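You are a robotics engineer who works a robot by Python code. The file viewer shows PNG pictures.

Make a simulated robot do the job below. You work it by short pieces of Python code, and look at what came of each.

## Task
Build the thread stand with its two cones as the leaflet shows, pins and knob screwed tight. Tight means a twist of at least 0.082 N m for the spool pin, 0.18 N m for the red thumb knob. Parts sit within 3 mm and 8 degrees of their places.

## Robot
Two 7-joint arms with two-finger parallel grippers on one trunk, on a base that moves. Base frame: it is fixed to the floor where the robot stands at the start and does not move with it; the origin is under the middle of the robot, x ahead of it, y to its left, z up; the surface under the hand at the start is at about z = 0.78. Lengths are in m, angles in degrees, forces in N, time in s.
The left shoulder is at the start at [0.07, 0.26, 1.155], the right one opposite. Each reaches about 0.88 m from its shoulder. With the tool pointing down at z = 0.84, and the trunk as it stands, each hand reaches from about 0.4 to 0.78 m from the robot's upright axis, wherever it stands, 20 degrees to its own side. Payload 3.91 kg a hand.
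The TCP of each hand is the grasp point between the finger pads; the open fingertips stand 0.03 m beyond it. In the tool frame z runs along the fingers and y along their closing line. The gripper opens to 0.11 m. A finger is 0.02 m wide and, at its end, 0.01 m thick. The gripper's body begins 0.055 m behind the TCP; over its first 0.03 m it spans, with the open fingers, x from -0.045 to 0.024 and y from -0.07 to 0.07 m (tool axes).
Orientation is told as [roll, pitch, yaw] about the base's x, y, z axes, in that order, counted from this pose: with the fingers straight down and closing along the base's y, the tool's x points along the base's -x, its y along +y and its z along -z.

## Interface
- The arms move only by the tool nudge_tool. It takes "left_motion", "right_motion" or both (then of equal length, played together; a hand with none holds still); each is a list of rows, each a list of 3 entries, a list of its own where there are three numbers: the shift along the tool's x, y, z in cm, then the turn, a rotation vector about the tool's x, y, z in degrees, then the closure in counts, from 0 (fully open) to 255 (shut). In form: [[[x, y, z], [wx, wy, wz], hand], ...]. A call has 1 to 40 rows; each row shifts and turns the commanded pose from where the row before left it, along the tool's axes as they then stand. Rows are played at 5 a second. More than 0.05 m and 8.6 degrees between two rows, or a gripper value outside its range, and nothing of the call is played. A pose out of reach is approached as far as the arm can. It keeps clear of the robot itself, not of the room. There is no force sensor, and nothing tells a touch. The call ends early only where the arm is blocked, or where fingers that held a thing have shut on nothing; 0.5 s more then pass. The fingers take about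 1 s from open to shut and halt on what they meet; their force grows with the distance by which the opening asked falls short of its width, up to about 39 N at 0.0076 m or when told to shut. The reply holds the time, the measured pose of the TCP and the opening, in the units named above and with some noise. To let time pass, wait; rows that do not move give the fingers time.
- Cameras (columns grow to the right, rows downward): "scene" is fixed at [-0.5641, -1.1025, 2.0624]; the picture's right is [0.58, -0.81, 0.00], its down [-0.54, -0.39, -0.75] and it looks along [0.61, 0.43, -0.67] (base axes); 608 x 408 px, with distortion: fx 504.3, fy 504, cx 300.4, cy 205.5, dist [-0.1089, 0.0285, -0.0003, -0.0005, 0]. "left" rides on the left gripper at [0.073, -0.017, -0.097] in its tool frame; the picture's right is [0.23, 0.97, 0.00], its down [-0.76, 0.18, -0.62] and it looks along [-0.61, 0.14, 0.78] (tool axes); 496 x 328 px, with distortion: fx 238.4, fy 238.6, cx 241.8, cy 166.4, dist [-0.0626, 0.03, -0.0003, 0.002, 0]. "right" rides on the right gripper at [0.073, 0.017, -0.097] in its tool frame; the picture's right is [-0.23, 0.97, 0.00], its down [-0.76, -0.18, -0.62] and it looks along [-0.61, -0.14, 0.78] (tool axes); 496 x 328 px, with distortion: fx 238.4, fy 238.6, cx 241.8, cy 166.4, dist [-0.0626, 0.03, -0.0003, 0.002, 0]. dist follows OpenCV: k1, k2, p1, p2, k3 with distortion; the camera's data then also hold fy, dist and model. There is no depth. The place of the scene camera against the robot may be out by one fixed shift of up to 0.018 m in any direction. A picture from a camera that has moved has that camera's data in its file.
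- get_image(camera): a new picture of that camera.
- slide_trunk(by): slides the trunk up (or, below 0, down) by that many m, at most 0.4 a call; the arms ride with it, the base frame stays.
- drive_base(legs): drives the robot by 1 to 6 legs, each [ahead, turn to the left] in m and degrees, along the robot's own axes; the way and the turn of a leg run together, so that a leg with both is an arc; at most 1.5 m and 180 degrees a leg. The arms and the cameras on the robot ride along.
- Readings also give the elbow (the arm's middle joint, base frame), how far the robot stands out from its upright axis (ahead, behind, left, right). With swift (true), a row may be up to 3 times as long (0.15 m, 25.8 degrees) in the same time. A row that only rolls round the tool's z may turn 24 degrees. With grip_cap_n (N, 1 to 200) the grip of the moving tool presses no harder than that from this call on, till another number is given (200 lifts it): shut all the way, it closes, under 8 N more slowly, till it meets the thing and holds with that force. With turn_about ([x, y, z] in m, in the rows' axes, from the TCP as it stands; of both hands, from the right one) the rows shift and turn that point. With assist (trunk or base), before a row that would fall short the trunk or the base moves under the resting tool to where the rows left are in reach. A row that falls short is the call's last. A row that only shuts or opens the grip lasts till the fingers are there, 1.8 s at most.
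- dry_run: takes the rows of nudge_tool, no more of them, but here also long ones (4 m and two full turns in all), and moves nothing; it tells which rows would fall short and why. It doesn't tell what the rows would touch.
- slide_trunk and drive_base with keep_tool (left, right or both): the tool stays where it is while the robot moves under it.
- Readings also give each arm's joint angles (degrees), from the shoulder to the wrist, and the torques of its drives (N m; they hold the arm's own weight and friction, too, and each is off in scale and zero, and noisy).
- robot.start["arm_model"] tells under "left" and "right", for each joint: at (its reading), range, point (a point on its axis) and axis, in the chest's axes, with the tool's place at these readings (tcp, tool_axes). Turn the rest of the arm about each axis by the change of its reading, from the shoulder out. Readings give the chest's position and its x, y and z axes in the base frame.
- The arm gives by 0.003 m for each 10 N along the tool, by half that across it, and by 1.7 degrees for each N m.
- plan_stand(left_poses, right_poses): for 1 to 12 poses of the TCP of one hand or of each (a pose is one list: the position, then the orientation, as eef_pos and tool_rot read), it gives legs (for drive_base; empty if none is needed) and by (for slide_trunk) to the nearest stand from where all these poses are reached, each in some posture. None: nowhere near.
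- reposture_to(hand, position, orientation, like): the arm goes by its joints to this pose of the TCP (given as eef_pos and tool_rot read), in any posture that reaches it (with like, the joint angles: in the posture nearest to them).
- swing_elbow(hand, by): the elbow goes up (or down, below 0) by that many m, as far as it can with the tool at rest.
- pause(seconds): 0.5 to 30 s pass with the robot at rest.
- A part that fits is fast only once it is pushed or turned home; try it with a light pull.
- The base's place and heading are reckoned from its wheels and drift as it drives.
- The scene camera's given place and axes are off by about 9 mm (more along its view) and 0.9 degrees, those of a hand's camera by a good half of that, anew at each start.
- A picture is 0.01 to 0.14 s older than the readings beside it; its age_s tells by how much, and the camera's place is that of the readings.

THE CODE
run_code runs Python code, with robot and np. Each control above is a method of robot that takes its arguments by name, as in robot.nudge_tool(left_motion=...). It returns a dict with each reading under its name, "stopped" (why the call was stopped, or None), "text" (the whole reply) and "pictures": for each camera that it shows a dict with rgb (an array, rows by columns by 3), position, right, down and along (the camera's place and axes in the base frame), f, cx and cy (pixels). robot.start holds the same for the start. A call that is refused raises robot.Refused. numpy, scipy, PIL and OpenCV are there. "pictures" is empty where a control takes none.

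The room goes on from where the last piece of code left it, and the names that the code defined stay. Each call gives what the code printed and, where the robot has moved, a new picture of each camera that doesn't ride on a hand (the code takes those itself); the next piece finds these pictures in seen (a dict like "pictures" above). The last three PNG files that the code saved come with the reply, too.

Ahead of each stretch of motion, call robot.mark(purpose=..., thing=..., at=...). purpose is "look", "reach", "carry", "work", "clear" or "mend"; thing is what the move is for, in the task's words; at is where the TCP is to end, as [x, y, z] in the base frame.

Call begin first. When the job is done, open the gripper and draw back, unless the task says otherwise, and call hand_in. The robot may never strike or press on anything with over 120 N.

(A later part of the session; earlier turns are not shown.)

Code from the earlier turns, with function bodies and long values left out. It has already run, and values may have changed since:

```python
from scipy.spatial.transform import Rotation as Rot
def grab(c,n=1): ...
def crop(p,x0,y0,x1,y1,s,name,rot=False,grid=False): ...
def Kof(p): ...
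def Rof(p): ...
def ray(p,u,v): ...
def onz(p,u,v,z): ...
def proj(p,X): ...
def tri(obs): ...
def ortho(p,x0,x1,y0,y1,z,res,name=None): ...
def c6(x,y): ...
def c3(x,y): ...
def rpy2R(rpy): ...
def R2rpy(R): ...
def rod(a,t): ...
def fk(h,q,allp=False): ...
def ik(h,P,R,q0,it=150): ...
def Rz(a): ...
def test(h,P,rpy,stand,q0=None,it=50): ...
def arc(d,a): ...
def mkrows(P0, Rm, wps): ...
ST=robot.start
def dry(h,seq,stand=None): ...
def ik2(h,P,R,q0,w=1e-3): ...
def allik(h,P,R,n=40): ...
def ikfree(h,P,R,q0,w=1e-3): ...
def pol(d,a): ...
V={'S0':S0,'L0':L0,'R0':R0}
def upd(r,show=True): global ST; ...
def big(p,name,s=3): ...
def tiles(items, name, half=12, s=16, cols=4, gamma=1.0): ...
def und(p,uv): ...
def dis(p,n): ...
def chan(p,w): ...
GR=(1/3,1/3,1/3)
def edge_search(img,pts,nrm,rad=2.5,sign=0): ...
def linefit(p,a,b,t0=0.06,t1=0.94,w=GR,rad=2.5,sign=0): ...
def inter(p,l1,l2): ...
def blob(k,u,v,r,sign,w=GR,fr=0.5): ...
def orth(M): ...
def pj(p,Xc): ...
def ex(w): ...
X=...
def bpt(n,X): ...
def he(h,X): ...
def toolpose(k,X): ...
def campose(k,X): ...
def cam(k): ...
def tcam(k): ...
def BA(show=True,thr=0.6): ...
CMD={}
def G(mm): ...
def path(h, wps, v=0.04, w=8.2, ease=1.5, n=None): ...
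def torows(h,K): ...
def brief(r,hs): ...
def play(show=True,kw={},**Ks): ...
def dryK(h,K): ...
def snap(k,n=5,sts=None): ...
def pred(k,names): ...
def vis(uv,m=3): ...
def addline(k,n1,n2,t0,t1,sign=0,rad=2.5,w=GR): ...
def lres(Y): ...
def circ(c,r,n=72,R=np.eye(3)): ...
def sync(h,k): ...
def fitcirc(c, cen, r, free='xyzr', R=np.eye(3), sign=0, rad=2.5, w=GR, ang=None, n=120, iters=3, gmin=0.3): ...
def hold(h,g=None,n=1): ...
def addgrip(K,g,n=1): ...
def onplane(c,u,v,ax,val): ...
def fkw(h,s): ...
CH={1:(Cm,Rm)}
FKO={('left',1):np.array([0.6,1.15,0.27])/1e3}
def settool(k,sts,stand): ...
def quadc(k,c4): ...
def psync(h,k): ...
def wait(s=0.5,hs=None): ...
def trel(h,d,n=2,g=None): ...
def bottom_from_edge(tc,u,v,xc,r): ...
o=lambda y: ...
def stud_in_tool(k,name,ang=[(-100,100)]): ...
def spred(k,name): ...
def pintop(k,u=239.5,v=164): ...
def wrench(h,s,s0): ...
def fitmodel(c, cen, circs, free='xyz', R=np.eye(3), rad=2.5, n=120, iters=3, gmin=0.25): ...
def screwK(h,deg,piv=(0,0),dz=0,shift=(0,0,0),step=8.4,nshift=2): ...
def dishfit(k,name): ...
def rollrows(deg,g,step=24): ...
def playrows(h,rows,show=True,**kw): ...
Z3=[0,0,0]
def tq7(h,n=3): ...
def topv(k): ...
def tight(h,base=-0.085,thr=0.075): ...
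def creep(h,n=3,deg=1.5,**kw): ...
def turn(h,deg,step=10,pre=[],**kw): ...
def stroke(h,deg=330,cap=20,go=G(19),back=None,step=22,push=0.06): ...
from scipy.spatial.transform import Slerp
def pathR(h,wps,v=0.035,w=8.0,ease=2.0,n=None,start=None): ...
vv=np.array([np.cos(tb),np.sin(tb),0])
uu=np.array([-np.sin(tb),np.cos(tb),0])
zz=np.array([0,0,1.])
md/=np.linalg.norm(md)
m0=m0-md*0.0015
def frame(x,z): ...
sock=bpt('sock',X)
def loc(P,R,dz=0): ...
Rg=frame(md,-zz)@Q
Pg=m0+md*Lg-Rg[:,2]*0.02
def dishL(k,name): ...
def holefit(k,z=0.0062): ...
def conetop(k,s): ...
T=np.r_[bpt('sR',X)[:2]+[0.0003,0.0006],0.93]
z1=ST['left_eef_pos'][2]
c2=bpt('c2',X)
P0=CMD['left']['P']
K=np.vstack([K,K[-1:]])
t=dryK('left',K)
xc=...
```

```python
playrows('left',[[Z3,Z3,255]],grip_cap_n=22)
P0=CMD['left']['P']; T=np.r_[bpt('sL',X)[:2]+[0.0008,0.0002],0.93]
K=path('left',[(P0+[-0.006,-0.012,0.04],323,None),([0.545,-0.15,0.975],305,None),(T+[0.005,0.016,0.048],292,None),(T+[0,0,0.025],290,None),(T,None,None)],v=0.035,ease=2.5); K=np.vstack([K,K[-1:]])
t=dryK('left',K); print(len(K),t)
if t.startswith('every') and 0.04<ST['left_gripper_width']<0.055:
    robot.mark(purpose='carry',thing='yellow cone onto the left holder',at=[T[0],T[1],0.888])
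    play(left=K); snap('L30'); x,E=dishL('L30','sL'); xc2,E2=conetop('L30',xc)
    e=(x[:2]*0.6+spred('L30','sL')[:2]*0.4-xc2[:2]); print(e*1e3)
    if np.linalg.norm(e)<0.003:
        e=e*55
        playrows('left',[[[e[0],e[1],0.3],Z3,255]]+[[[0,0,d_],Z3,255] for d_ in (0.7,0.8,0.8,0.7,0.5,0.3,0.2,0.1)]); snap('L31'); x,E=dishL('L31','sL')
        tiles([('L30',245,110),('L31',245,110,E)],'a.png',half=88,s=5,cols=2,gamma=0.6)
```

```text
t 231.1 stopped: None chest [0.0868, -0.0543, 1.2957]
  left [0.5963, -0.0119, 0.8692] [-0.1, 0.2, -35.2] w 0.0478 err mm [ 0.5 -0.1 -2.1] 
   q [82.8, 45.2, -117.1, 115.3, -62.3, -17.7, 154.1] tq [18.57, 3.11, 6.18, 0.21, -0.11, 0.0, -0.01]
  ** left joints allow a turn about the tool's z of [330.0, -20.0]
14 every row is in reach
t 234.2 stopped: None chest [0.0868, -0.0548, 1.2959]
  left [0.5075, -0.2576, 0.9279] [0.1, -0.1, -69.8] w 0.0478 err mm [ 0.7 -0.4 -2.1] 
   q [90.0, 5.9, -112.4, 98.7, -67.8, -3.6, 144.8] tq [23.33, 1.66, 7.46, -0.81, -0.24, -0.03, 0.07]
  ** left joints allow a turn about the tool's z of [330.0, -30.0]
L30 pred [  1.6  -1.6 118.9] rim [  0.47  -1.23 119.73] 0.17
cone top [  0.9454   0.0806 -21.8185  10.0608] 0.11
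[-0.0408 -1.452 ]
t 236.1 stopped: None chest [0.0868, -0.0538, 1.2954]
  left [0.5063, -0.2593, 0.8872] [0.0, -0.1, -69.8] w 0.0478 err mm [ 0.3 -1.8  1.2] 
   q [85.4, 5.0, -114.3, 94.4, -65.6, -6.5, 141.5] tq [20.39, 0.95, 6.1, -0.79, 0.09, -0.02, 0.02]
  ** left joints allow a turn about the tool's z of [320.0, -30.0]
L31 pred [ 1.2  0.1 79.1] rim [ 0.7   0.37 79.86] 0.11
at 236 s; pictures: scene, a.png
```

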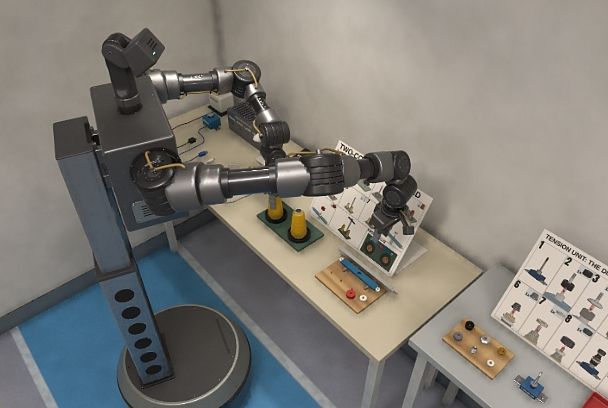

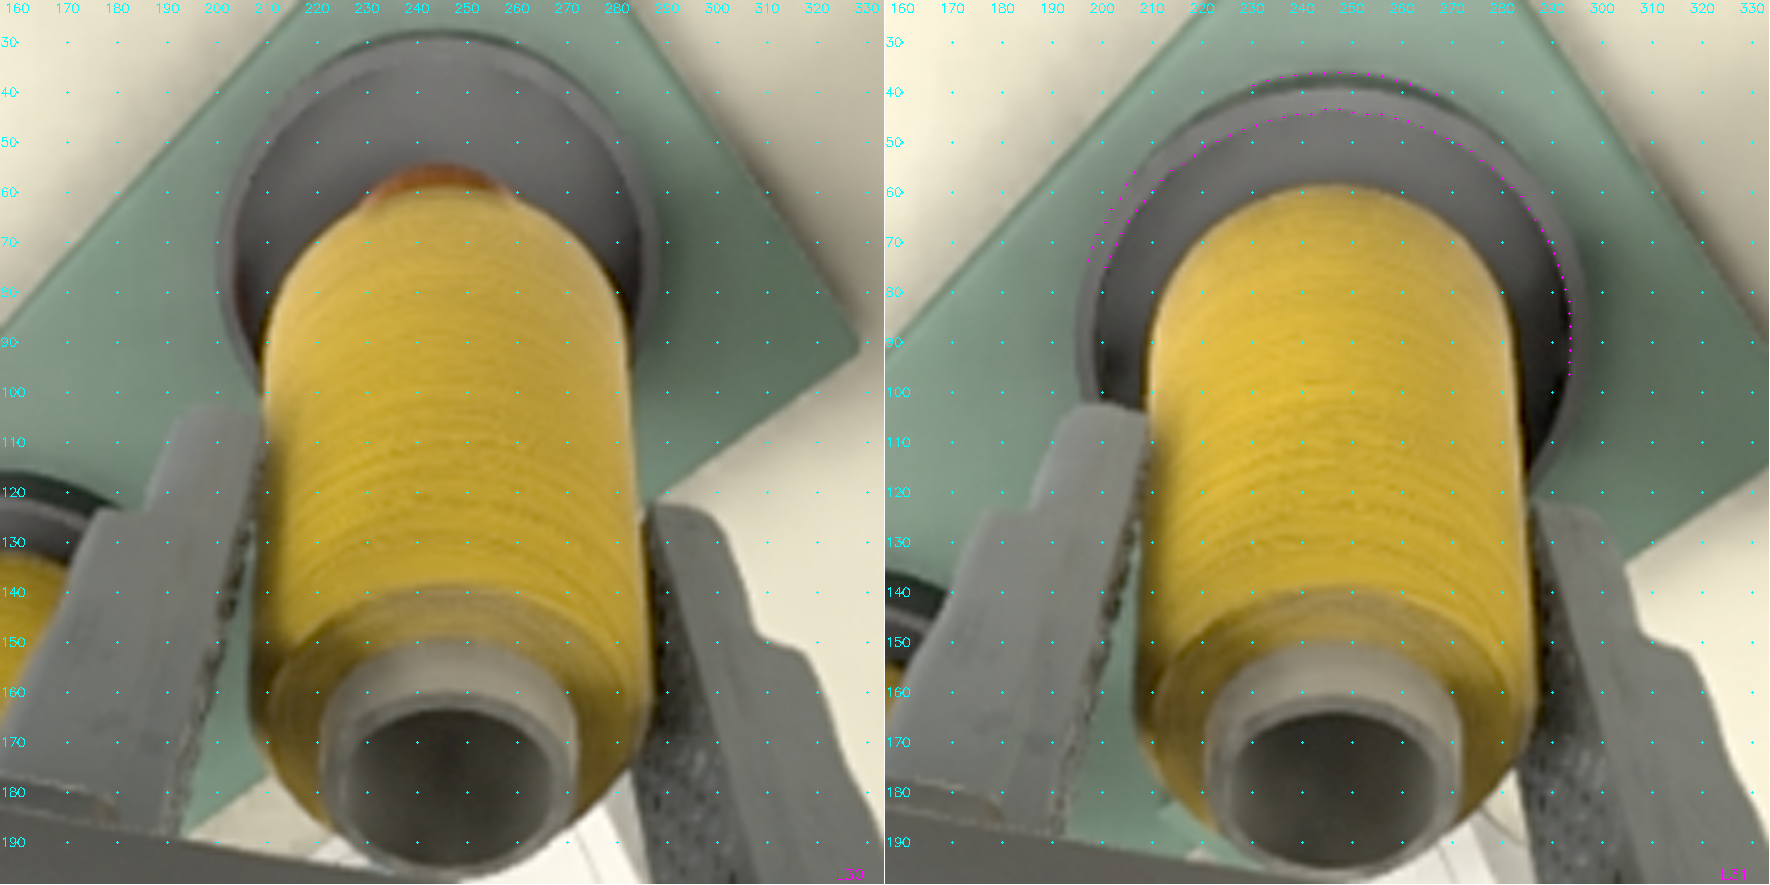

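```python
for k,u_,v_ in (('R5',381,169),('R5',405,5),('R42',252,200),('L3',116,43)):
    p_=onz(cam(k),u_,v_,0.782); print(k,p_,'v from mast',(p_-m0)@vv)
a=tri([(cam('R42'),176.5,99.5),(cam('R3'),432.8,75.3)]); print(a,(a[0]-m0)@vv)
Pobs=np.r_[(sock-0.185*vv+0.025*uu)[:2],0.94]
def fakecam(h,P,R):
    t,Q=he(h,X); q=dict(V[h[0].upper()+'0']); Rc=R@Q; q.update(position=P+R@t,right=Rc[:,0],down=Rc[:,1],along=Rc[:,2]); return q
print(Pobs,proj(fakecam('left',Pobs,rpy2R([0,0,268])),[sock,sock+zz*0.03,sock+zz*0.07]))
P0=CMD['left']['P']; g0=CMD['left']['g']; CMD['left']['g']=G(64)
K=path('left',[(np.r_[P0[:2]+[-0.001,0],0.945],None,None),(Pobs+zz*0.14,268,None)],v=0.04,ease=2)
t=dryK('left',K); print(len(K),t)
if t.startswith('every'):
    robot.mark(purpose='clear',thing='yellow cone',at=list(Pobs+zz*0.14))
    playrows('left',[[Z3,Z3,G(64)]],show=False)
    play(left=K); snap('L32'); big(V['L32'],'a.png')
```

```text
R5 [ 0.4877 -0.7413  0.782 ] v from mast 0.05134626464885504
R5 [ 0.5291 -0.5798  0.782 ] v from mast 0.04910324976563283
R42 [ 0.6044 -0.3292  0.782 ] v from mast 0.05631894115846974
L3 [ 0.5969 -0.3359  0.782 ] v from mast 0.050886429106321567
(array([ 0.5412, -0.6694,  0.8439]), [array([ 0., -0.]), array([ 0.1, -0. ])]) 0.08417291608123721
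[ 0.37   -0.2618  0.94  ] [[372.9162 168.316 ]
 [384.0552 185.4882]
 [402.2219 213.592 ]]
9 every row is in reach
t 239.1 stopped: None chest [0.0874, -0.0547, 1.2951]
  left [0.3699, -0.2618, 1.0791] [0.0, 0.3, -92.0] w 0.0637 err mm [-0.1  0.  -0.9] 
   q [111.9, -6.3, -102.1, 118.6, -67.1, 12.6, 155.4] tq [18.35, 5.67, 6.79, -2.94, -0.18, 0.04, -0.01]
  ** left joints allow a turn about the tool's z of [330.0, -10.0]
at 239 s; pictures: scene, a.png
```

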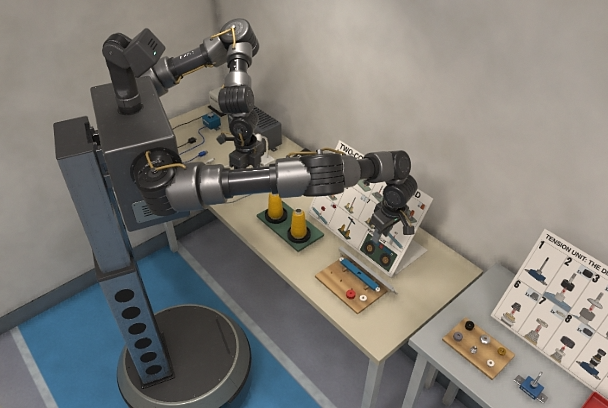

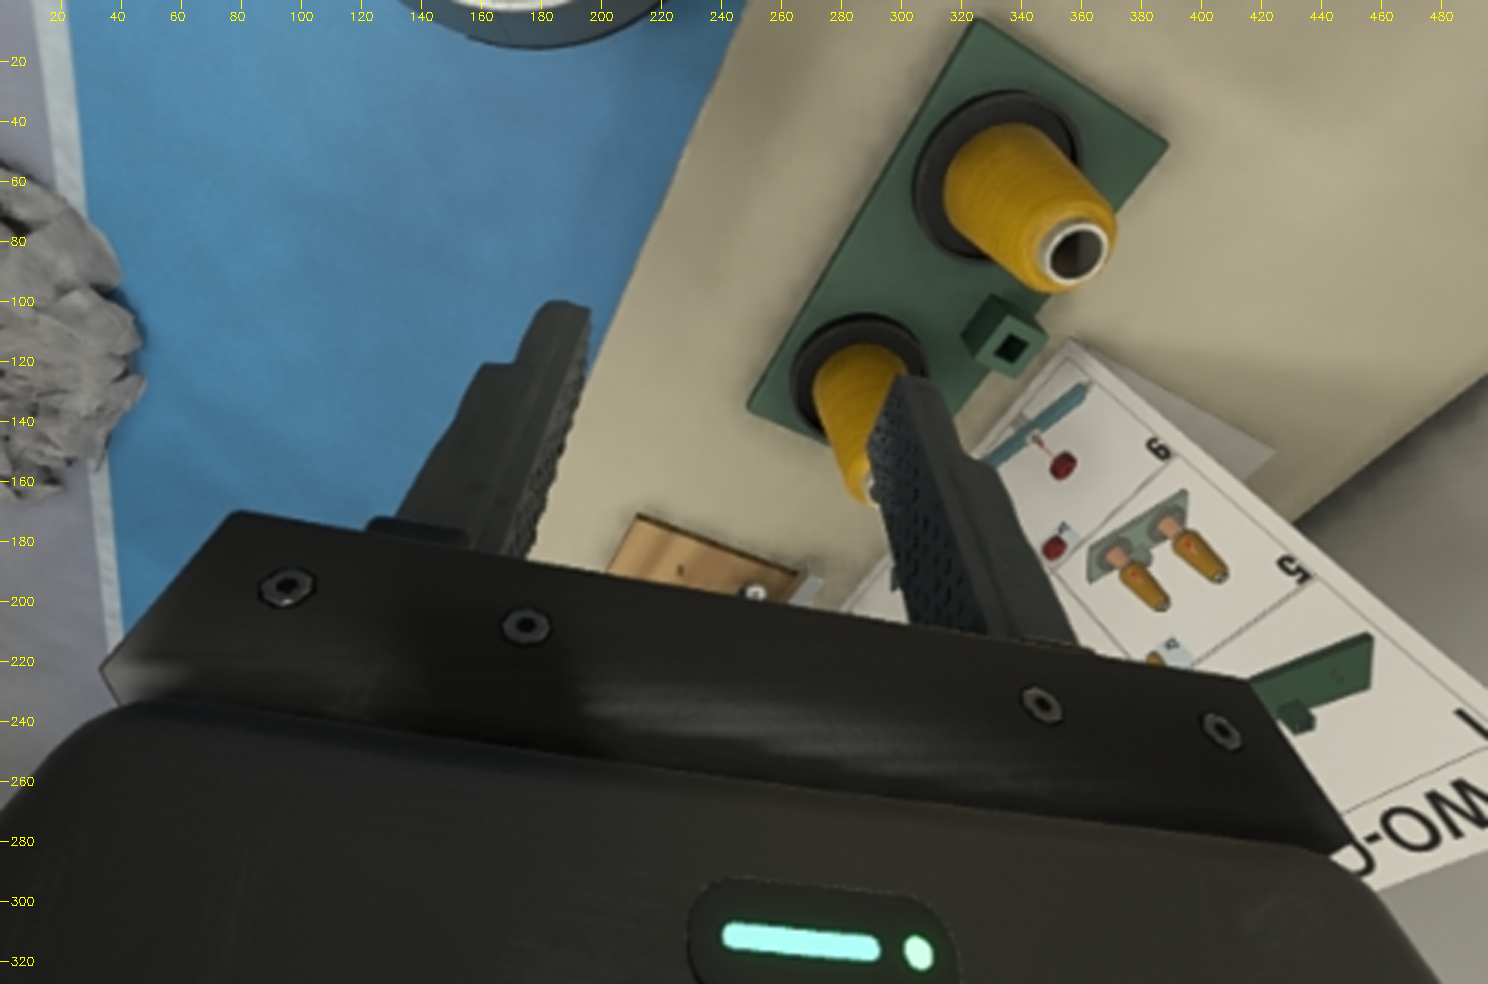

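```python
robot.mark(purpose='reach',thing='mast',at=list(Pg))
r=upd(robot.slide_trunk(by=-0.14),False)
for h in CMD: CMD[h]['P']=CMD[h]['P']-zz*0.14
brief(r,['left','right'])
STAND=2; CH[2]=(CH[1][0]-zz*0.14,CH[1][1]); FKO[('left',2)]=FKO[('left',1)]
FKO[('right',2)]=np.mean([V[k]['fkd'] for k in V if k[0]=='R' and 'fkd' in V[k]],0); print(FKO, np.mean([V[k]['fkd'] for k in V if k[0]=='L' and 'fkd' in V[k]],0))
snap('L33'); snap('R43'); print(V['L33']['Ps'],V['R43']['Ps'])
mv=np.cross(zz,md)
def mastlines(c,o,d,a,b,ts): return np.vstack([proj(c,o+np.outer(ts,d)+sa*0.007*a+sb*0.007*b) for sa,sb in ((1,1),(-1,1),(1,-1),(-1,-1))])
big(V['L33'],'a.png'); big(V['R43'],'b.png')
tiles([('R43',242,105,mastlines(cam('R43'),m0,md,mv,zz,np.arange(0.05,0.24,0.01)))],'c.png',half=100,s=5,cols=1)
```

```text
t 241.4 stopped: None chest [0.0865, -0.0551, 1.156]
  left [0.3685, -0.2617, 0.9393] [0.1, 0.3, -92.0] w 0.0637 err mm [-1.5  0.1 -0.7] 
   q [111.8, -6.3, -102.0, 118.5, -67.3, 12.6, 155.4] tq [18.17, 5.01, 6.39, -2.98, -0.18, -0.12, -0.01]
  right [0.4422, -0.7037, 0.8754] [-0.2, -11.7, 74.5] w 0.032 err mm [-1.8  1.   1.6] 
   q [99.8, 26.7, -128.6, 52.7, -63.6, 38.6, 13.6] tq [21.25, -2.45, 5.22, -2.93, -0.2, 0.51, -0.11]
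{('left', 1): array([0.0006, 0.0011, 0.0003]), ('right', 1): array([0.0006, 0.0009, 0.    ]), ('left', 2): array([0.0006, 0.0011, 0.0003]), ('right', 2): array([ 0.0004, -0.0001,  0.0001])} [0.0007 0.0011 0.0007]
[[ 0.3701 -0.2628  0.939 ]
 [ 0.3685 -0.2617  0.9393]
 [ 0.3702 -0.2625  0.9403]] [[ 0.4411 -0.7047  0.8751]
 [ 0.4422 -0.7037  0.8754]
 [ 0.4419 -0.7046  0.874 ]]
at 241 s; pictures: scene, a.png, b.png, c.png
```

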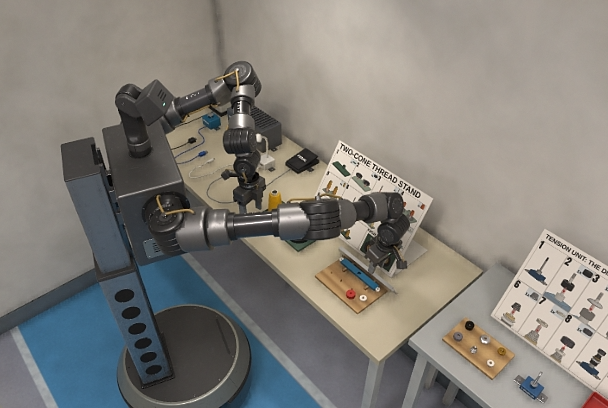

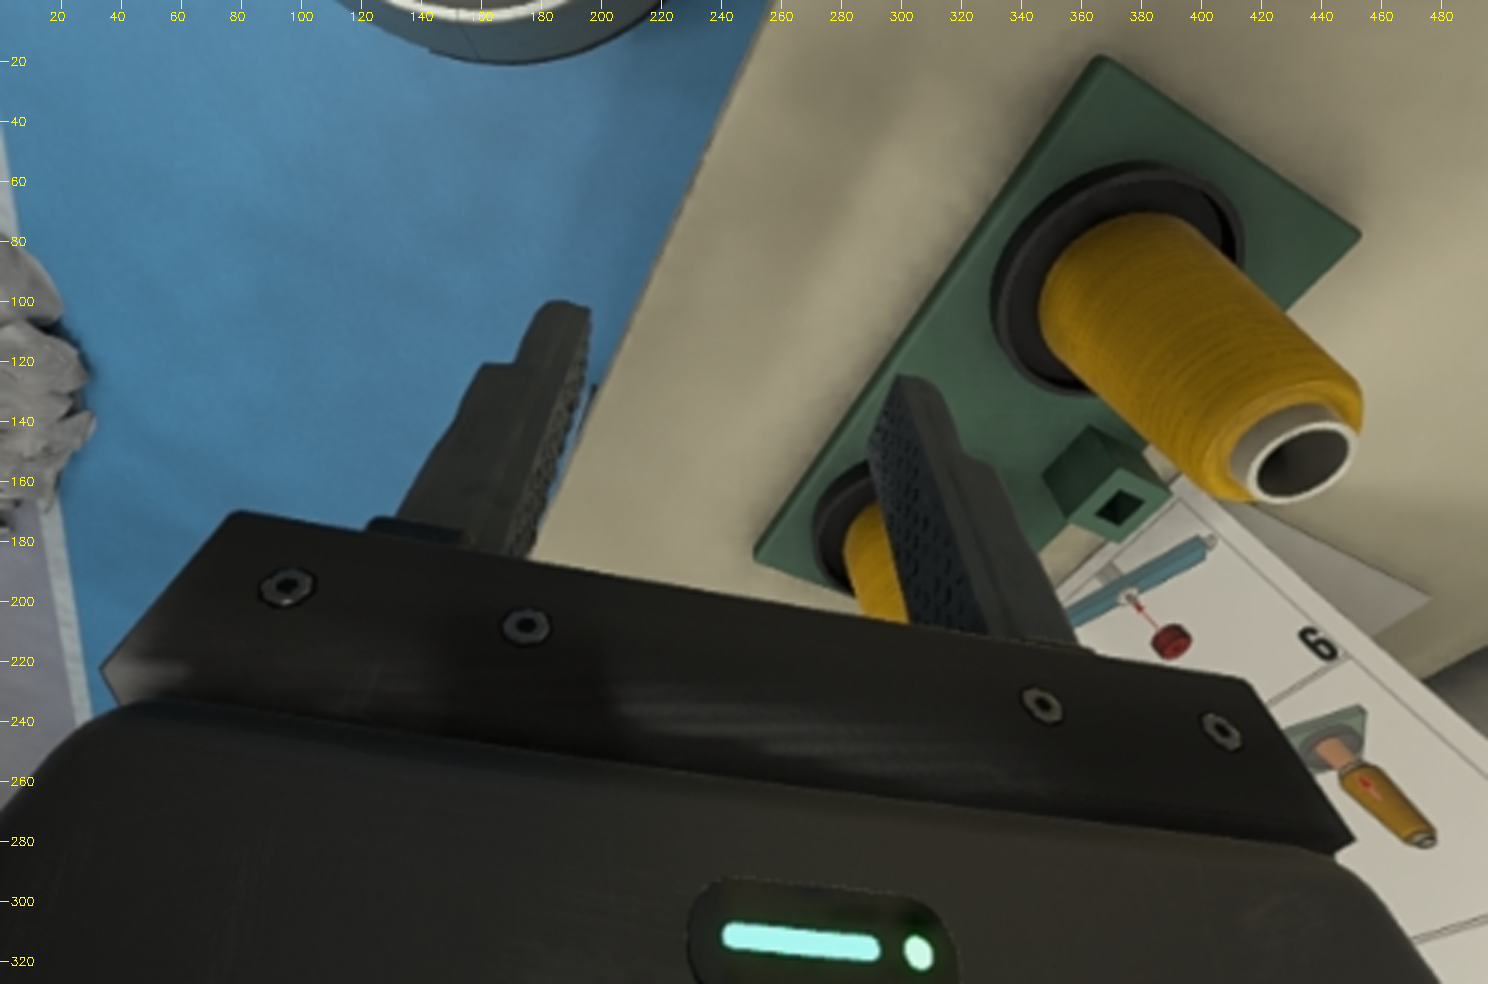

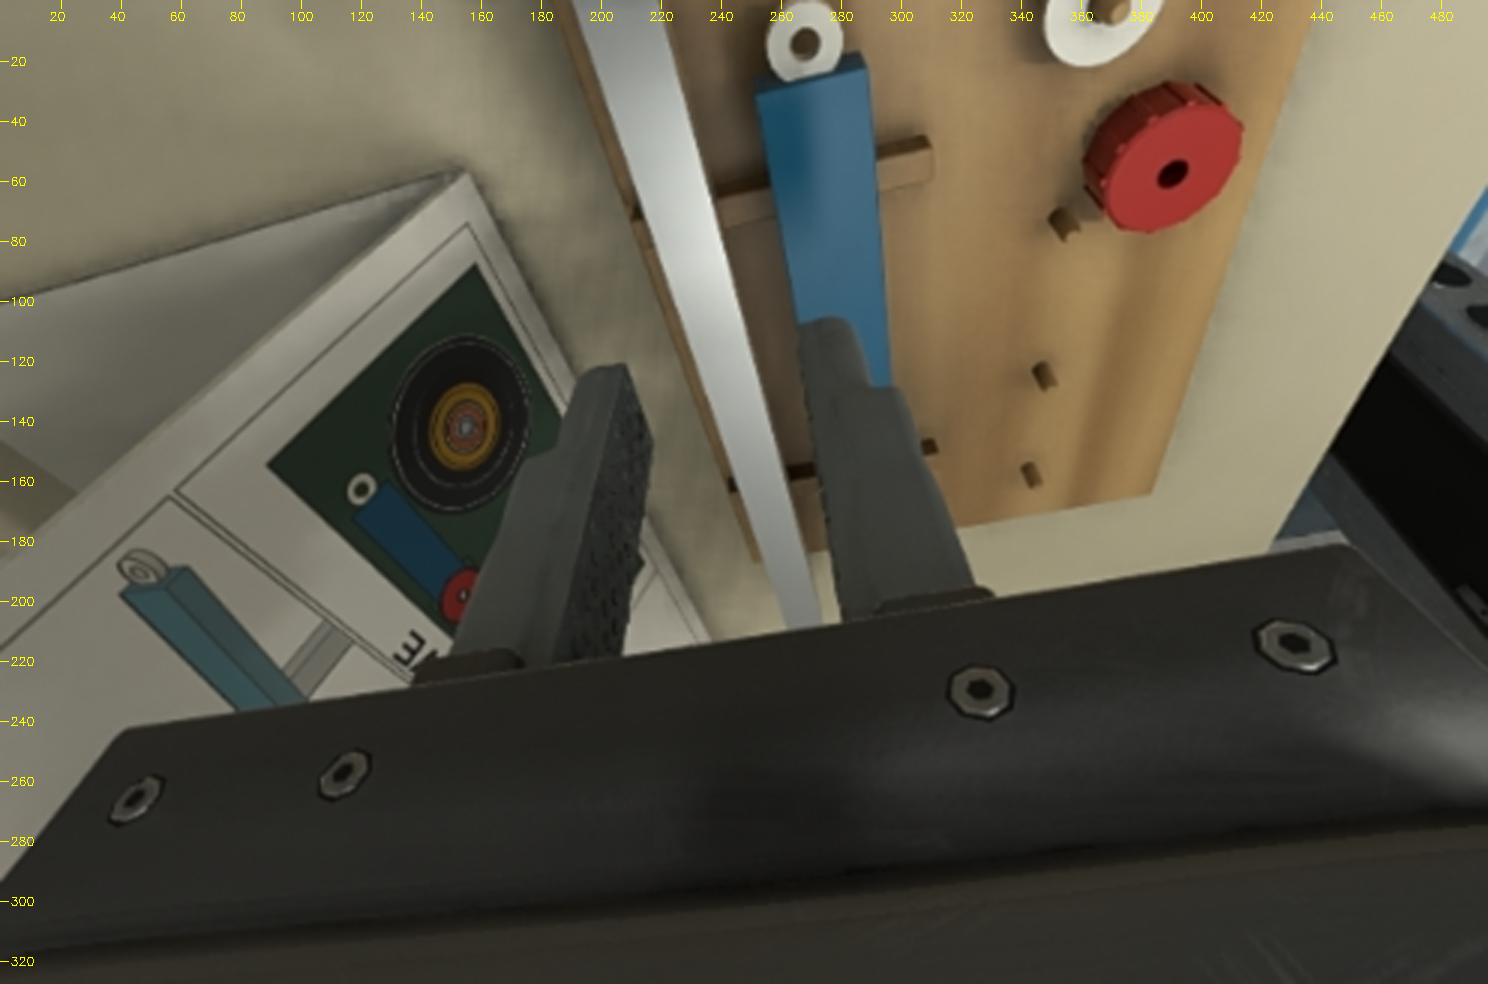

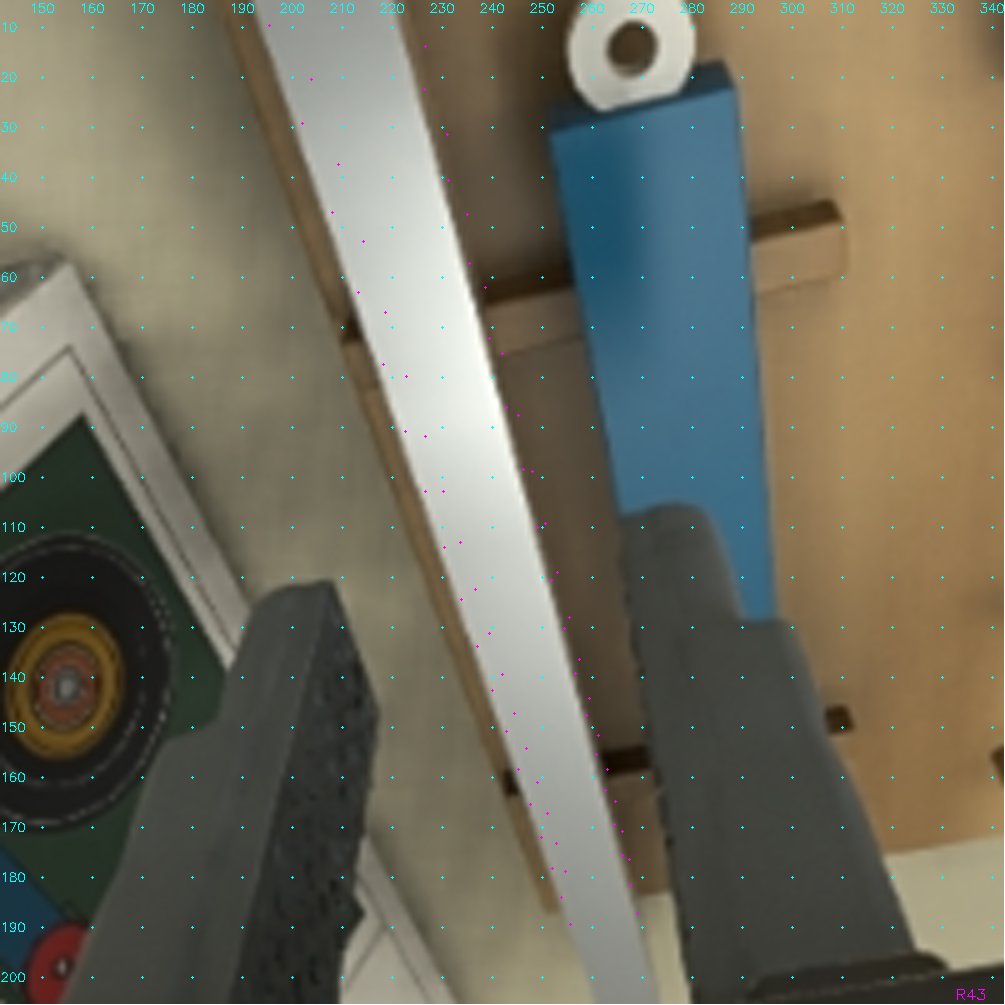

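```python
def edge3(c,A,B_,z,sign=0,w=GR,rad=3):
    a,b=proj(c,[A,B_]); l=linefit(c,a,b,0,1,w=w,rad=rad,sign=sign); l=l/np.hypot(*l[:2]); n=und(c,[a,b]); n=n-np.outer(n@l[:2]+l[2],l[:2]); uv=dis(c,n)
    return np.array([onz(c,*p_,z) for p_ in uv]),uv
def tv(P): return np.round(np.c_[(np.atleast_2d(P)-m0)@md,(np.atleast_2d(P)-m0)@mv]*1e3,2)
print(mv)
for k,t0,t1 in (('R43',0.10,0.21),('R42',0.06,0.16),('R6',0.03,0.15),('R5',0.03,0.15)):
    c_=cam(k); print(k)
    for nm,off,z in (('mast far',0.007,0.8113),('mast near',-0.007,0.8113),('arm far',-0.0195,0.8067),('arm near',-0.0415,0.8067)):
        a_,b_=(t0,t1) if nm[0]=='m' else (max(t0,0.05) if k!='R43' else 0.145,min(t1,0.195))
        A=m0+md*a_+mv*off; B_=m0+md*b_+mv*off; A[2]=B_[2]=z
        E,uv=edge3(c_,A,B_,z,w=(0,0,1)); print('  ',nm,tv(E).ravel())
c_=cam('R43'); print('rail',tv([onz(c_,245,63.5,0.7973),onz(c_,246,73.5,0.7973),onz(c_,210,72,0.7973)]).ravel())
print('tcp',tv(toolpose('R43',X)[0]),tv(Pg))
tc=tcam('R43')
for uv in ((265.5,108.3),(281,106),(283,109),(290.5,128),(297.5,128),(207.8,120.8),(194,123),(186,149),(178,153)): print(uv,onplane(tc,*uv,0,0.0095)*1e3)
```

```text
[ 0.9647 -0.2635  0.    ]
R43
   mast far [ 99.83   7.8  209.95   7.97]
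   mast near [ 99.95  -6.54 210.01  -6.19]
   arm far [145.02 -19.05 195.02 -19.22]
   arm near [145.28 -39.96 195.2  -40.42]
R42
   mast far [ 59.94   8.31 160.01   8.37]
   mast near [ 60.    -6.28 160.04  -6.07]
   arm far [ 60.07 -18.12 160.06 -18.77]
   arm near [ 60.28 -39.05 160.27 -39.46]
R6
   mast far [ 29.98   6.94 150.22   7.48]
   mast near [ 29.98  -7.06 150.12  -6.67]
   arm far [ 50.3  -18.44 150.15 -19.  ]
   arm near [ 50.31 -39.96 150.04 -41.31]
R5
   mast far [ 30.06   7.19 150.14   7.42]
   mast near [ 30.04  -6.86 150.05  -6.8 ]
   arm far [ 50.27 -18.32 150.08 -19.12]
   arm near [ 50.19 -40.24 150.08 -40.87]
rail [177.88 -10.9  170.62  -9.99 178.04  13.88]
tcp [[169.45  -2.3 ]] [[169.16   0.  ]]
(265.5, 108.3) [ 9.5    16.8545 29.7329]
(281, 106) [ 9.5    25.3639 28.5205]
(283, 109) [ 9.5    25.906  24.4084]
(290.5, 128) [ 9.5    26.565   3.4917]
(297.5, 128) [ 9.5    29.5822  2.2833]
(207.8, 120.8) [  9.5    -16.8161  29.6474]
(194, 123) [  9.5    -25.4647  30.7507]
(186, 149) [  9.5    -24.9913   3.4542]
(178, 153) [  9.5    -28.7578   1.2376]
at 241 s; pictures: none, as the robot has not moved
```

```python
m0=m0+mv*0.0006
Lg=0.155; Pg=m0+md*Lg-Rg[:,2]*0.02
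P,R=toolpose('R43',X); print(R2rpy(R),R2rpy(Rg),CMD['right']['o'])
CMD['right']['P']=P.copy(); CMD['right']['R']=orth((R+CMD['right']['R'])/2)
K=pathR('right',[(Pg+zz*0.022+mv*0.0004,Rg,G(18.5))],v=0.01,ease=2); K=np.vstack([K,K[-1:]])
play(right=K); snap('R44')
def gapcheck(k):
    c_=cam(k); P,R=toolpose(k,X); tip=tv(P+R[:,2]*0.03)[0]; w=ST['right_gripper_width']*1e3; out={}
    for nm,off,z,a_,b_ in (('mf',0.007,0.8113,0.165,0.225),('mn',-0.007,0.8113,0.17,0.225),('af',-0.0197,0.8067,0.172,0.196)):
        A=m0+md*a_+mv*off; B_=m0+md*b_+mv*off; A[2]=B_[2]=z
        E,uv=edge3(c_,A,B_,z,w=(0,0,1)); out[nm]=tv(E)[:,1]
    print(k,out,'tip',tip,'w',w); a=out['mn'][0]-(tip[1]-w/2); b=(tip[1]-w/2-10)-out['af'][0]; f=tip[1]+w/2-out['mf'][0]
    print('clear: near finger to mast %.2f, to arm %.2f, far finger %.2f'%(a,b,f)); return a,b,f
gapcheck('R44'); big(V['R44'],'a.png')
```

```text
[ -0.1732 -11.7154  74.4764] [ -0.    -12.     74.723] [ -0.    -12.     74.723]
t 242.9 stopped: None chest [0.0868, -0.0554, 1.1559]
  right [0.4473, -0.6959, 0.8446] [0.4, -12.1, 74.3] w 0.019 err mm [-0.3 -0.6 -1.2] 
   q [96.3, 25.3, -127.8, 50.9, -61.9, 37.8, 14.4] tq [21.59, -2.43, 6.2, -2.25, -0.19, 0.38, -0.04]
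  ** right joints allow a turn about the tool's z of [170.0, -200.0]
R44 {'mf': array([7.17, 7.12]), 'mn': array([-7.  , -7.09]), 'af': array([-19.61, -19.76])} tip [153.29   0.35] w 19.0
clear: near finger to mast 2.15, to arm 0.46, far finger 2.68
at 243 s; pictures: scene, a.png
```

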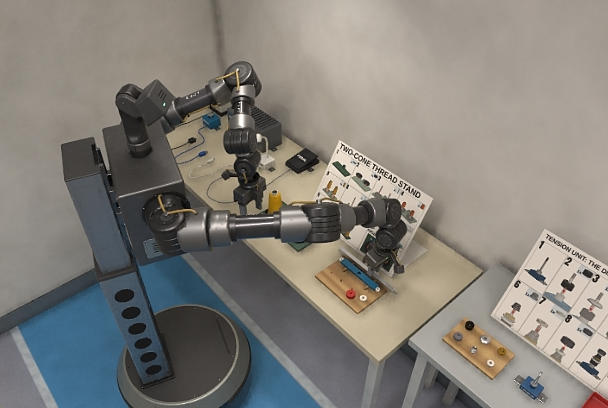

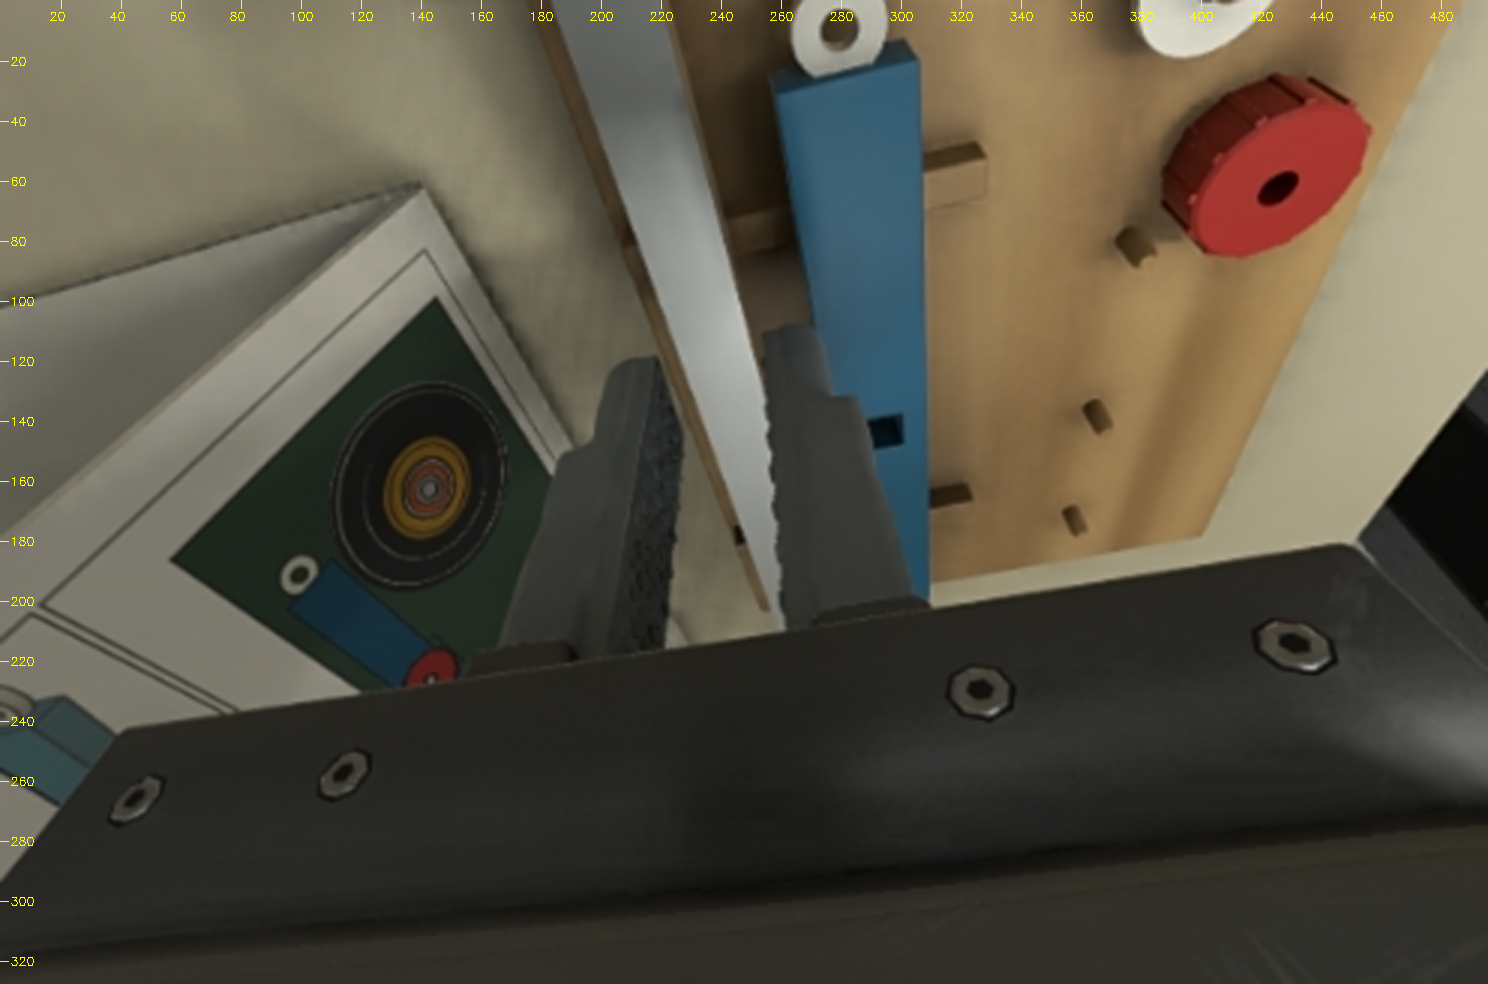

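```python
P0=CMD['right']['P']
K=pathR('right',[(P0+mv*0.0007-zz*0.002,None,None),(P0+mv*0.0007-zz*0.021,None,None)],v=0.005,ease=2)
play(right=K); snap('R45'); a,b,f=gapcheck('R45'); big(V['R45'],'a.png',2)
P,R=toolpose('R45',X); print(P,Pg)
```

```text
t 244.7 stopped: None chest [0.087, -0.0554, 1.1559]
  right [0.4486, -0.6956, 0.8251] [0.3, -12.0, 74.4] w 0.019 err mm [ 0.3 -0.1  0.3] 
   q [93.8, 24.5, -128.0, 48.7, -60.3, 37.7, 14.0] tq [21.87, -1.13, 5.69, -2.51, -0.23, 0.3, -0.08]
  ** right joints allow a turn about the tool's z of [180.0, -200.0]
R45 {'mf': array([7.05, 7.03]), 'mn': array([-7.15, -7.06]), 'af': array([-20.35, -19.46])} tip [153.27   1.35] w 19.0
clear: near finger to mast 1.00, to arm 2.20, far finger 3.80
[ 0.4486 -0.6959  0.8247] [ 0.4472 -0.6952  0.8238]
at 245 s; pictures: scene, a.png
```

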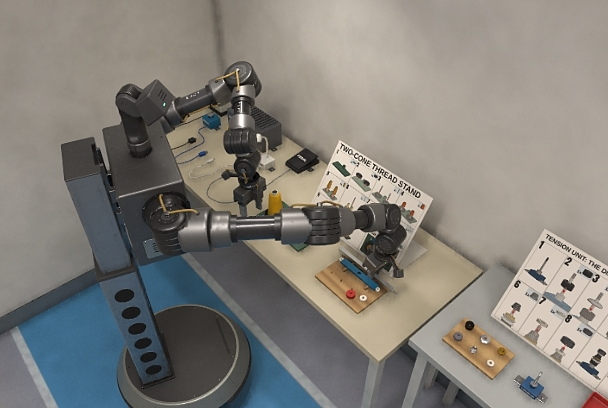

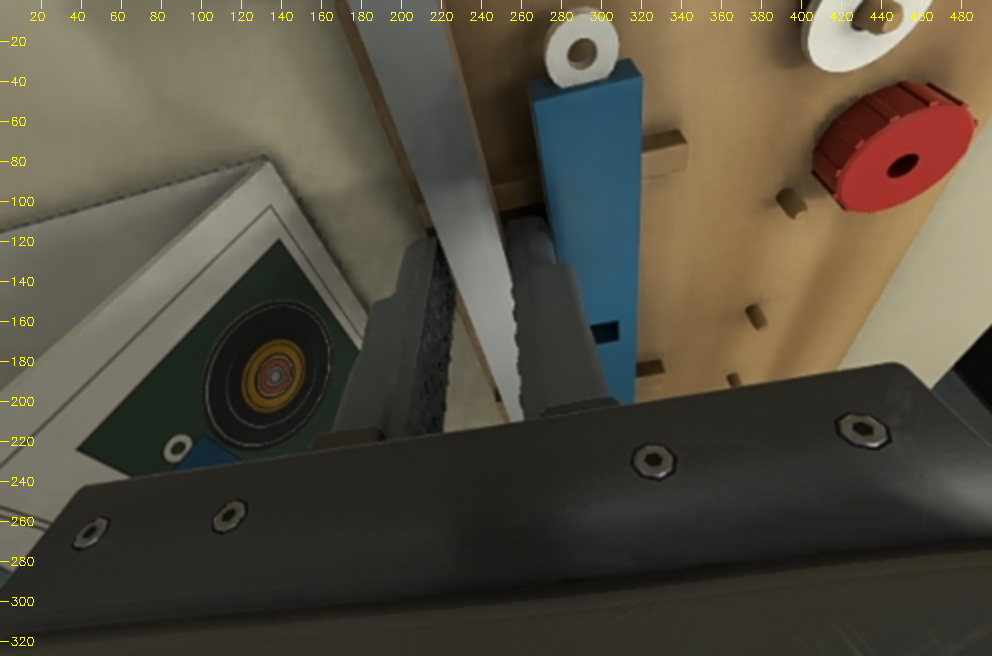

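```python
playrows('right',[[Z3,Z3,255]],grip_cap_n=200); snap('R46')
P,R=toolpose('R46',X); P45,R45=toolpose('R45',X); R=orth(R+R45); P=(P+P45)/2
foot_t=R.T@(m0-P); ax_t=R.T@md; print(foot_t,ax_t); foot_t[1]=0; ax_t[1]=0; ax_t/=np.linalg.norm(ax_t)
Mt=np.stack([ax_t,[0,1,0],np.cross(ax_t,[0,1,0])],1)   # mast axes in the tool
def mastfit(k):
    c_=tcam(k); out=[]
    for s_ in (-1,1):
        A=foot_t+Mt@[0.172,s_*0.007,-0.007]; B_=foot_t+Mt@[0.222,s_*0.007,-0.007]
        a,b=proj(c_,[A,B_]); l=linefit(c_,a,b,0,1,w=(0,0,1),rad=3); l=l/np.hypot(*l[:2]); n=und(c_,[a,b]); out.append((n@l[:2]+l[2])*238*np.sign(l[0]))
    print(k,'edge offsets px',np.round(out,2).ravel())
mastfit('R46')
Rf=frame(zz,uu)@Mt.T; Rs0=CMD['right']['R']; CMD['right']['P']=P.copy()
sl=Slerp([0,1],Rot.from_matrix([Rs0,Rf]))
def at(foot,f): Rr=sl(f).as_matrix(); return (foot-Rr@foot_t,Rr,None)
f0=P+Rs0@foot_t
W=[at(f0+zz*0.03,0),at(f0+zz*0.055+uu*0.03,0.25),at(sock-uu*0.05+zz*0.035,0.93),at(sock+zz*0.016-uu*0.004,1),at(sock+zz*0.007,1)]
K=pathR('right',W,v=0.025,w=6,ease=3); K=np.vstack([K,K[-1:]]); print(len(K),dryK('right',K))
print(dryK('right',pathR('right',W+[at(sock-zz*0.045,1)],v=0.025,w=6,ease=3)))
for k in K[::2]:
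    ft=k[:3]+rpy2R(k[3:6])@foot_t-sock; print(k[:3],np.round([ft@uu,ft@vv,ft[2]],3))
```

```text
t 245.2 stopped: None chest [0.0868, -0.0554, 1.1559]
  right [0.4484, -0.6956, 0.8236] [0.3, -12.0, 74.4] w 0.0131 err mm [ 0.1 -0.1 -1.2] 
   q [93.9, 24.7, -127.9, 49.1, -60.3, 37.4, 14.2] tq [22.02, -1.49, 5.16, -2.54, -0.25, 0.53, -0.13]
  ** right joints allow a turn about the tool's z of [180.0, -200.0]
[-0.1518  0.002   0.0532] [ 0.9779 -0.0049 -0.2088]
R46 edge offsets px [ 0.71  2.05 -2.59 -2.66]
37 right hand would fall short: row 12, 13, 14, 15, 16, 17, 18, 20, 33, 34 (row 12: joint 3, 5 at its end (1 is at the shoulder); short by 0.01 m and 6.0 degrees; another posture of the arm reaches the last pose; with assist the robot looks for a place from which the rows are in reach)
right hand would fall short: row 12, 13, 14, 15, 16, 17, 18, 20, 33, 34 (row 12: joint 3, 5 at its end (1 is at the shoulder); short by 0.01 m and 6.0 degrees; another posture of the arm reaches the last pose; with assist the robot looks for a place from which the rows are in reach)
[ 0.4484 -0.6959  0.8286] [-0.214  0.004 -0.016]
[ 0.4474 -0.6951  0.8609] [-0.214  0.004  0.016]
[ 0.4285 -0.6785  0.8791] [-0.204  0.001  0.032]
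[ 0.4121 -0.6615  0.8864] [-0.196  0.     0.035]
[ 0.3994 -0.6439  0.8929] [-0.19   0.001  0.035]
[ 0.3946 -0.6255  0.9022] [-0.182  0.006  0.035]
[ 0.3963 -0.6065  0.9149] [-0.175  0.015  0.036]
[ 0.4003 -0.5876  0.9288] [-0.169  0.022  0.037]
[ 0.4065 -0.5685  0.9434] [-0.162  0.028  0.038]
[ 0.4146 -0.549   0.9582] [-0.155  0.031  0.039]
[ 0.4246 -0.5287  0.9725] [-0.147  0.032  0.039]
[ 0.4362 -0.5074  0.9858] [-0.137  0.031  0.039]
[ 0.4494 -0.4849  0.9976] [-0.123  0.027  0.039]
[ 0.4641 -0.4608  1.0072] [-0.106  0.02   0.039]
[ 0.48   -0.435   1.0139] [-0.085  0.012  0.038]
[ 0.4972 -0.4069  1.0172] [-0.059  0.003  0.036]
[ 0.5213 -0.3762  1.012 ] [-0.025 -0.001  0.028]
[ 0.5365 -0.3552  0.9949] [-0.001  0.     0.011]
[ 0.5367 -0.3539  0.9911] [0.    0.    0.007]
at 245 s; pictures: scene
```

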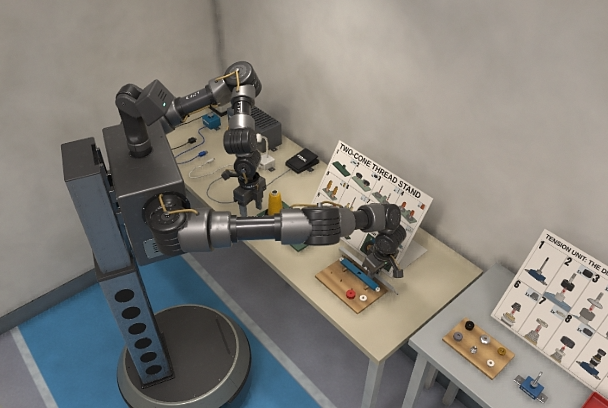

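```python
c,Qc=CH[2]
qa,e,m=ik2('right',*loc(P+zz*0.07,Rs0),ST['right_joint angles'],w=1e-4); print(qa,e,m)
Pe=at(sock-uu*0.07+zz*0.04,1)[0]
qb,e,m=ik2('right',*loc(Pe,Rf),[85,33,-100,85,-11,47,-112]); print(qb,e,m)
Wj=[]
for f in np.linspace(0,1,7):
    p_,r_=fk('right',qa+f*(qb-qa)); Wj.append([Qc@p_+c,orth(Qc@r_),None])
for i,w_ in enumerate(Wj):
    f=i/6; w_[0]=(1-f)*(P+zz*0.07)+f*Pe+np.sin(np.pi*f)*(0.03*zz-0.03*vv)
Wj[0][1]=Rs0; Wj[-1][1]=Rf
W=[(P+zz*0.035,Rs0,None)]+[tuple(w_) for w_ in Wj[1:]]+[at(sock+zz*0.018-uu*0.006,1),at(sock+zz*0.007,1)]
K=pathR('right',W,v=0.022,w=7,ease=3); K=np.vstack([K,K[-1:]]); print(len(K),dryK('right',K))
print(dryK('right',pathR('right',W+[at(sock-zz*0.045,1)],v=0.022,w=7,ease=3)))
def leafd(p): return ((p-m0)@vv-0.051-0.545*(p[2]-0.782))*0.878
for k in K[::2]:
    Rr=rpy2R(k[3:6]); ft=k[:3]+Rr@foot_t; tp=ft+Rr@ax_t*0.2625; body=[k[:3]+Rr@np.array(b) for b in ((0.025,0.075,-0.055),(-0.045,0.075,-0.055),(0.025,-0.075,-0.055),(-0.045,-0.075,-0.055),(0.1,0.04,-0.1),(0.1,-0.01,-0.1))]
    print(k[:3],'foot u,v,z',np.round([(ft-sock)@uu,(ft-sock)@vv,ft[2]],3),'leaflet: top %.3f foot %.3f body %.3f'%(leafd(tp),leafd(ft),min(map(leafd,body))))
```

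```text
[ 100.8395   26.1224 -125.3363   52.1241  -68.3547   37.9289   11.6873] 4.010827804880812e-07 15.645276919864784
[  85.1442   36.1435  -92.9676   83.6122  -21.3183   56.3596 -115.1797] 9.57663618568569e-08 54.03235681450724
37 every row is in reach
every row is in reach
[ 0.4484 -0.6959  0.8282] foot u,v,z [-0.214  0.004  0.808] leaflet: top -0.057 foot -0.056 body -0.162
[ 0.4484 -0.6959  0.8575] foot u,v,z [-0.214  0.004  0.837] leaflet: top -0.071 foot -0.070 body -0.176
[ 0.4472 -0.6806  0.8961] foot u,v,z [-0.2   -0.023  0.883] leaflet: top -0.077 foot -0.116 body -0.204
[ 0.4459 -0.6584  0.92  ] foot u,v,z [-0.187 -0.062  0.916] leaflet: top -0.072 foot -0.166 body -0.224
[ 0.4456 -0.6364  0.9393] foot u,v,z [-0.18  -0.098  0.938] leaflet: top -0.067 foot -0.208 body -0.235
[ 0.4461 -0.6146  0.9538] foot u,v,z [-0.178 -0.128  0.949] leaflet: top -0.065 foot -0.240 body -0.237
[ 0.4469 -0.5931  0.9664] foot u,v,z [-0.179 -0.153  0.954] leaflet: top -0.066 foot -0.264 body -0.233
[ 0.4499 -0.572   0.9786] foot u,v,z [-0.181 -0.167  0.951] leaflet: top -0.073 foot -0.275 body -0.237
[ 0.4543 -0.5513  0.9891] foot u,v,z [-0.182 -0.174  0.943] leaflet: top -0.083 foot -0.277 body -0.257
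[ 0.4602 -0.5311  0.9979] foot u,v,z [-0.18  -0.169  0.929] leaflet: top -0.098 foot -0.266 body -0.271
[ 0.4678 -0.5113  1.0053] foot u,v,z [-0.174 -0.156  0.913] leaflet: top -0.115 foot -0.247 body -0.277
[ 0.4766 -0.492   1.0109] foot u,v,z [-0.162 -0.134  0.896] leaflet: top -0.136 foot -0.220 body -0.276
[ 0.4868 -0.473   1.0155] foot u,v,z [-0.145 -0.105  0.881] leaflet: top -0.157 foot -0.187 body -0.268
[ 0.4969 -0.456   1.0191] foot u,v,z [-0.124 -0.07   0.869] leaflet: top -0.178 foot -0.151 body -0.258
[ 0.5058 -0.4435  1.022 ] foot u,v,z [-0.102 -0.032  0.864] leaflet: top -0.199 foot -0.115 body -0.255
[ 0.52   -0.4173  1.0238] foot u,v,z [-0.066  0.     0.864] leaflet: top -0.212 foot -0.087 body -0.246
[ 0.531  -0.3766  1.0123] foot u,v,z [-0.023  0.     0.853] leaflet: top -0.207 foot -0.081 body -0.240
[ 0.5363 -0.3553  0.9945] foot u,v,z [-0.001  0.     0.835] leaflet: top -0.198 foot -0.073 body -0.232
[ 0.5367 -0.3539  0.9911] foot u,v,z [0.    0.    0.832] leaflet: top -0.197 foot -0.071 body -0.231
at 245 s; pictures: scene
```

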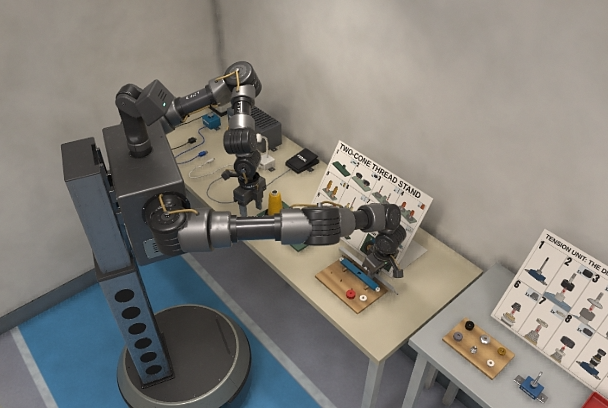

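```python
Pe=at(sock-uu*0.115+vv*0.004+zz*0.04,1)[0]
for i,w_ in enumerate(Wj):
    f=i/6; w_[0]=(1-f)*(P+zz*0.07)+f*Pe+np.sin(np.pi*f)*(0.025*zz-0.03*vv)
W=[(P+zz*0.035,Rs0,None)]+[tuple(w_) for w_ in Wj[1:]]+[at(sock+zz*0.02-uu*0.008,1),at(sock+zz*0.008,1)]
K=pathR('right',W,v=0.024,w=7.2,ease=3); K=np.vstack([K,K[-1:]]); t=dryK('right',K); print(len(K),t)
wl=-1; wc=1
for k in K:
    Rr=rpy2R(k[3:6]); ft=k[:3]+Rr@foot_t; body=[k[:3]+Rr@np.array(b) for b in ((0.025,0.072,-0.055),(-0.025,0.072,-0.055),(0.025,-0.072,-0.055),(-0.025,-0.072,-0.055),(0.1,0.04,-0.1),(0.1,-0.01,-0.1))]+[ft+Rr@ax_t*0.2625]
    wl=max(wl,max(map(leafd,body))); wc=min(wc,np.linalg.norm((ft-bpt('sR',X))[:2]))
print(wl,wc)
if t.startswith('every') and wl<-0.015 and wc>0.053 and len(K)<=40:
    robot.mark(purpose='carry',thing='mast into the socket',at=list(at(sock-zz*0.032,1)[0]))
    play(right=K); snap('R47'); snap('L34'); mastfit('R47')
    P,R=toolpose('R47',X); ft=P+R@foot_t; Mw=R@Mt; print('foot u,v,z',np.round([(ft-sock)@uu,(ft-sock)@vv,(ft-sock)[2]],4),'tilt',np.degrees([Mw[:,0]@uu,Mw[:,0]@vv,Mw[:,1]@uu]))
    c_=cam('L34'); sq=lambda p_,h_:[p_+a*h_*uu+b*h_*vv for a,b in ((1,1),(1,-1),(-1,-1),(-1,1))]
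    tiles([('L34',378,176,np.vstack([proj(c_,sq(sock,0.0074)),mastlines(c_,ft,Mw[:,0],Mw[:,1],Mw[:,2],np.arange(0.0015,0.04,0.005))])),('L34',378,176)],'a.png',half=24,s=16,cols=2,gamma=0.7); big(V['R47'],'b.png',2); big(V['L34'],'c.png',2)
```

```text
38 every row is in reach
-0.02631489047452887 0.05919258284743941
t 253.1 stopped: None chest [0.087, -0.0554, 1.1558]
  right [0.5379, -0.355, 0.9914] [-0.7, 78.2, -106.1] w 0.0131 err mm [ 1.2 -1.1 -0.7] 
   q [90.1, 28.7, -113.4, 86.8, 7.3, 47.6, -101.0] tq [19.79, -0.8, 10.73, 0.81, 1.21, 0.49, -0.15]
  ** right joints allow a turn about the tool's z of [320.0, -90.0]
R47 edge offsets px [ 0.7   1.6  -2.26 -2.77]
foot u,v,z [-0.      0.0012  0.0079] tilt [-0.2748  0.0674 -0.338 ]
at 253 s; pictures: scene, a.png, b.png, c.png
```

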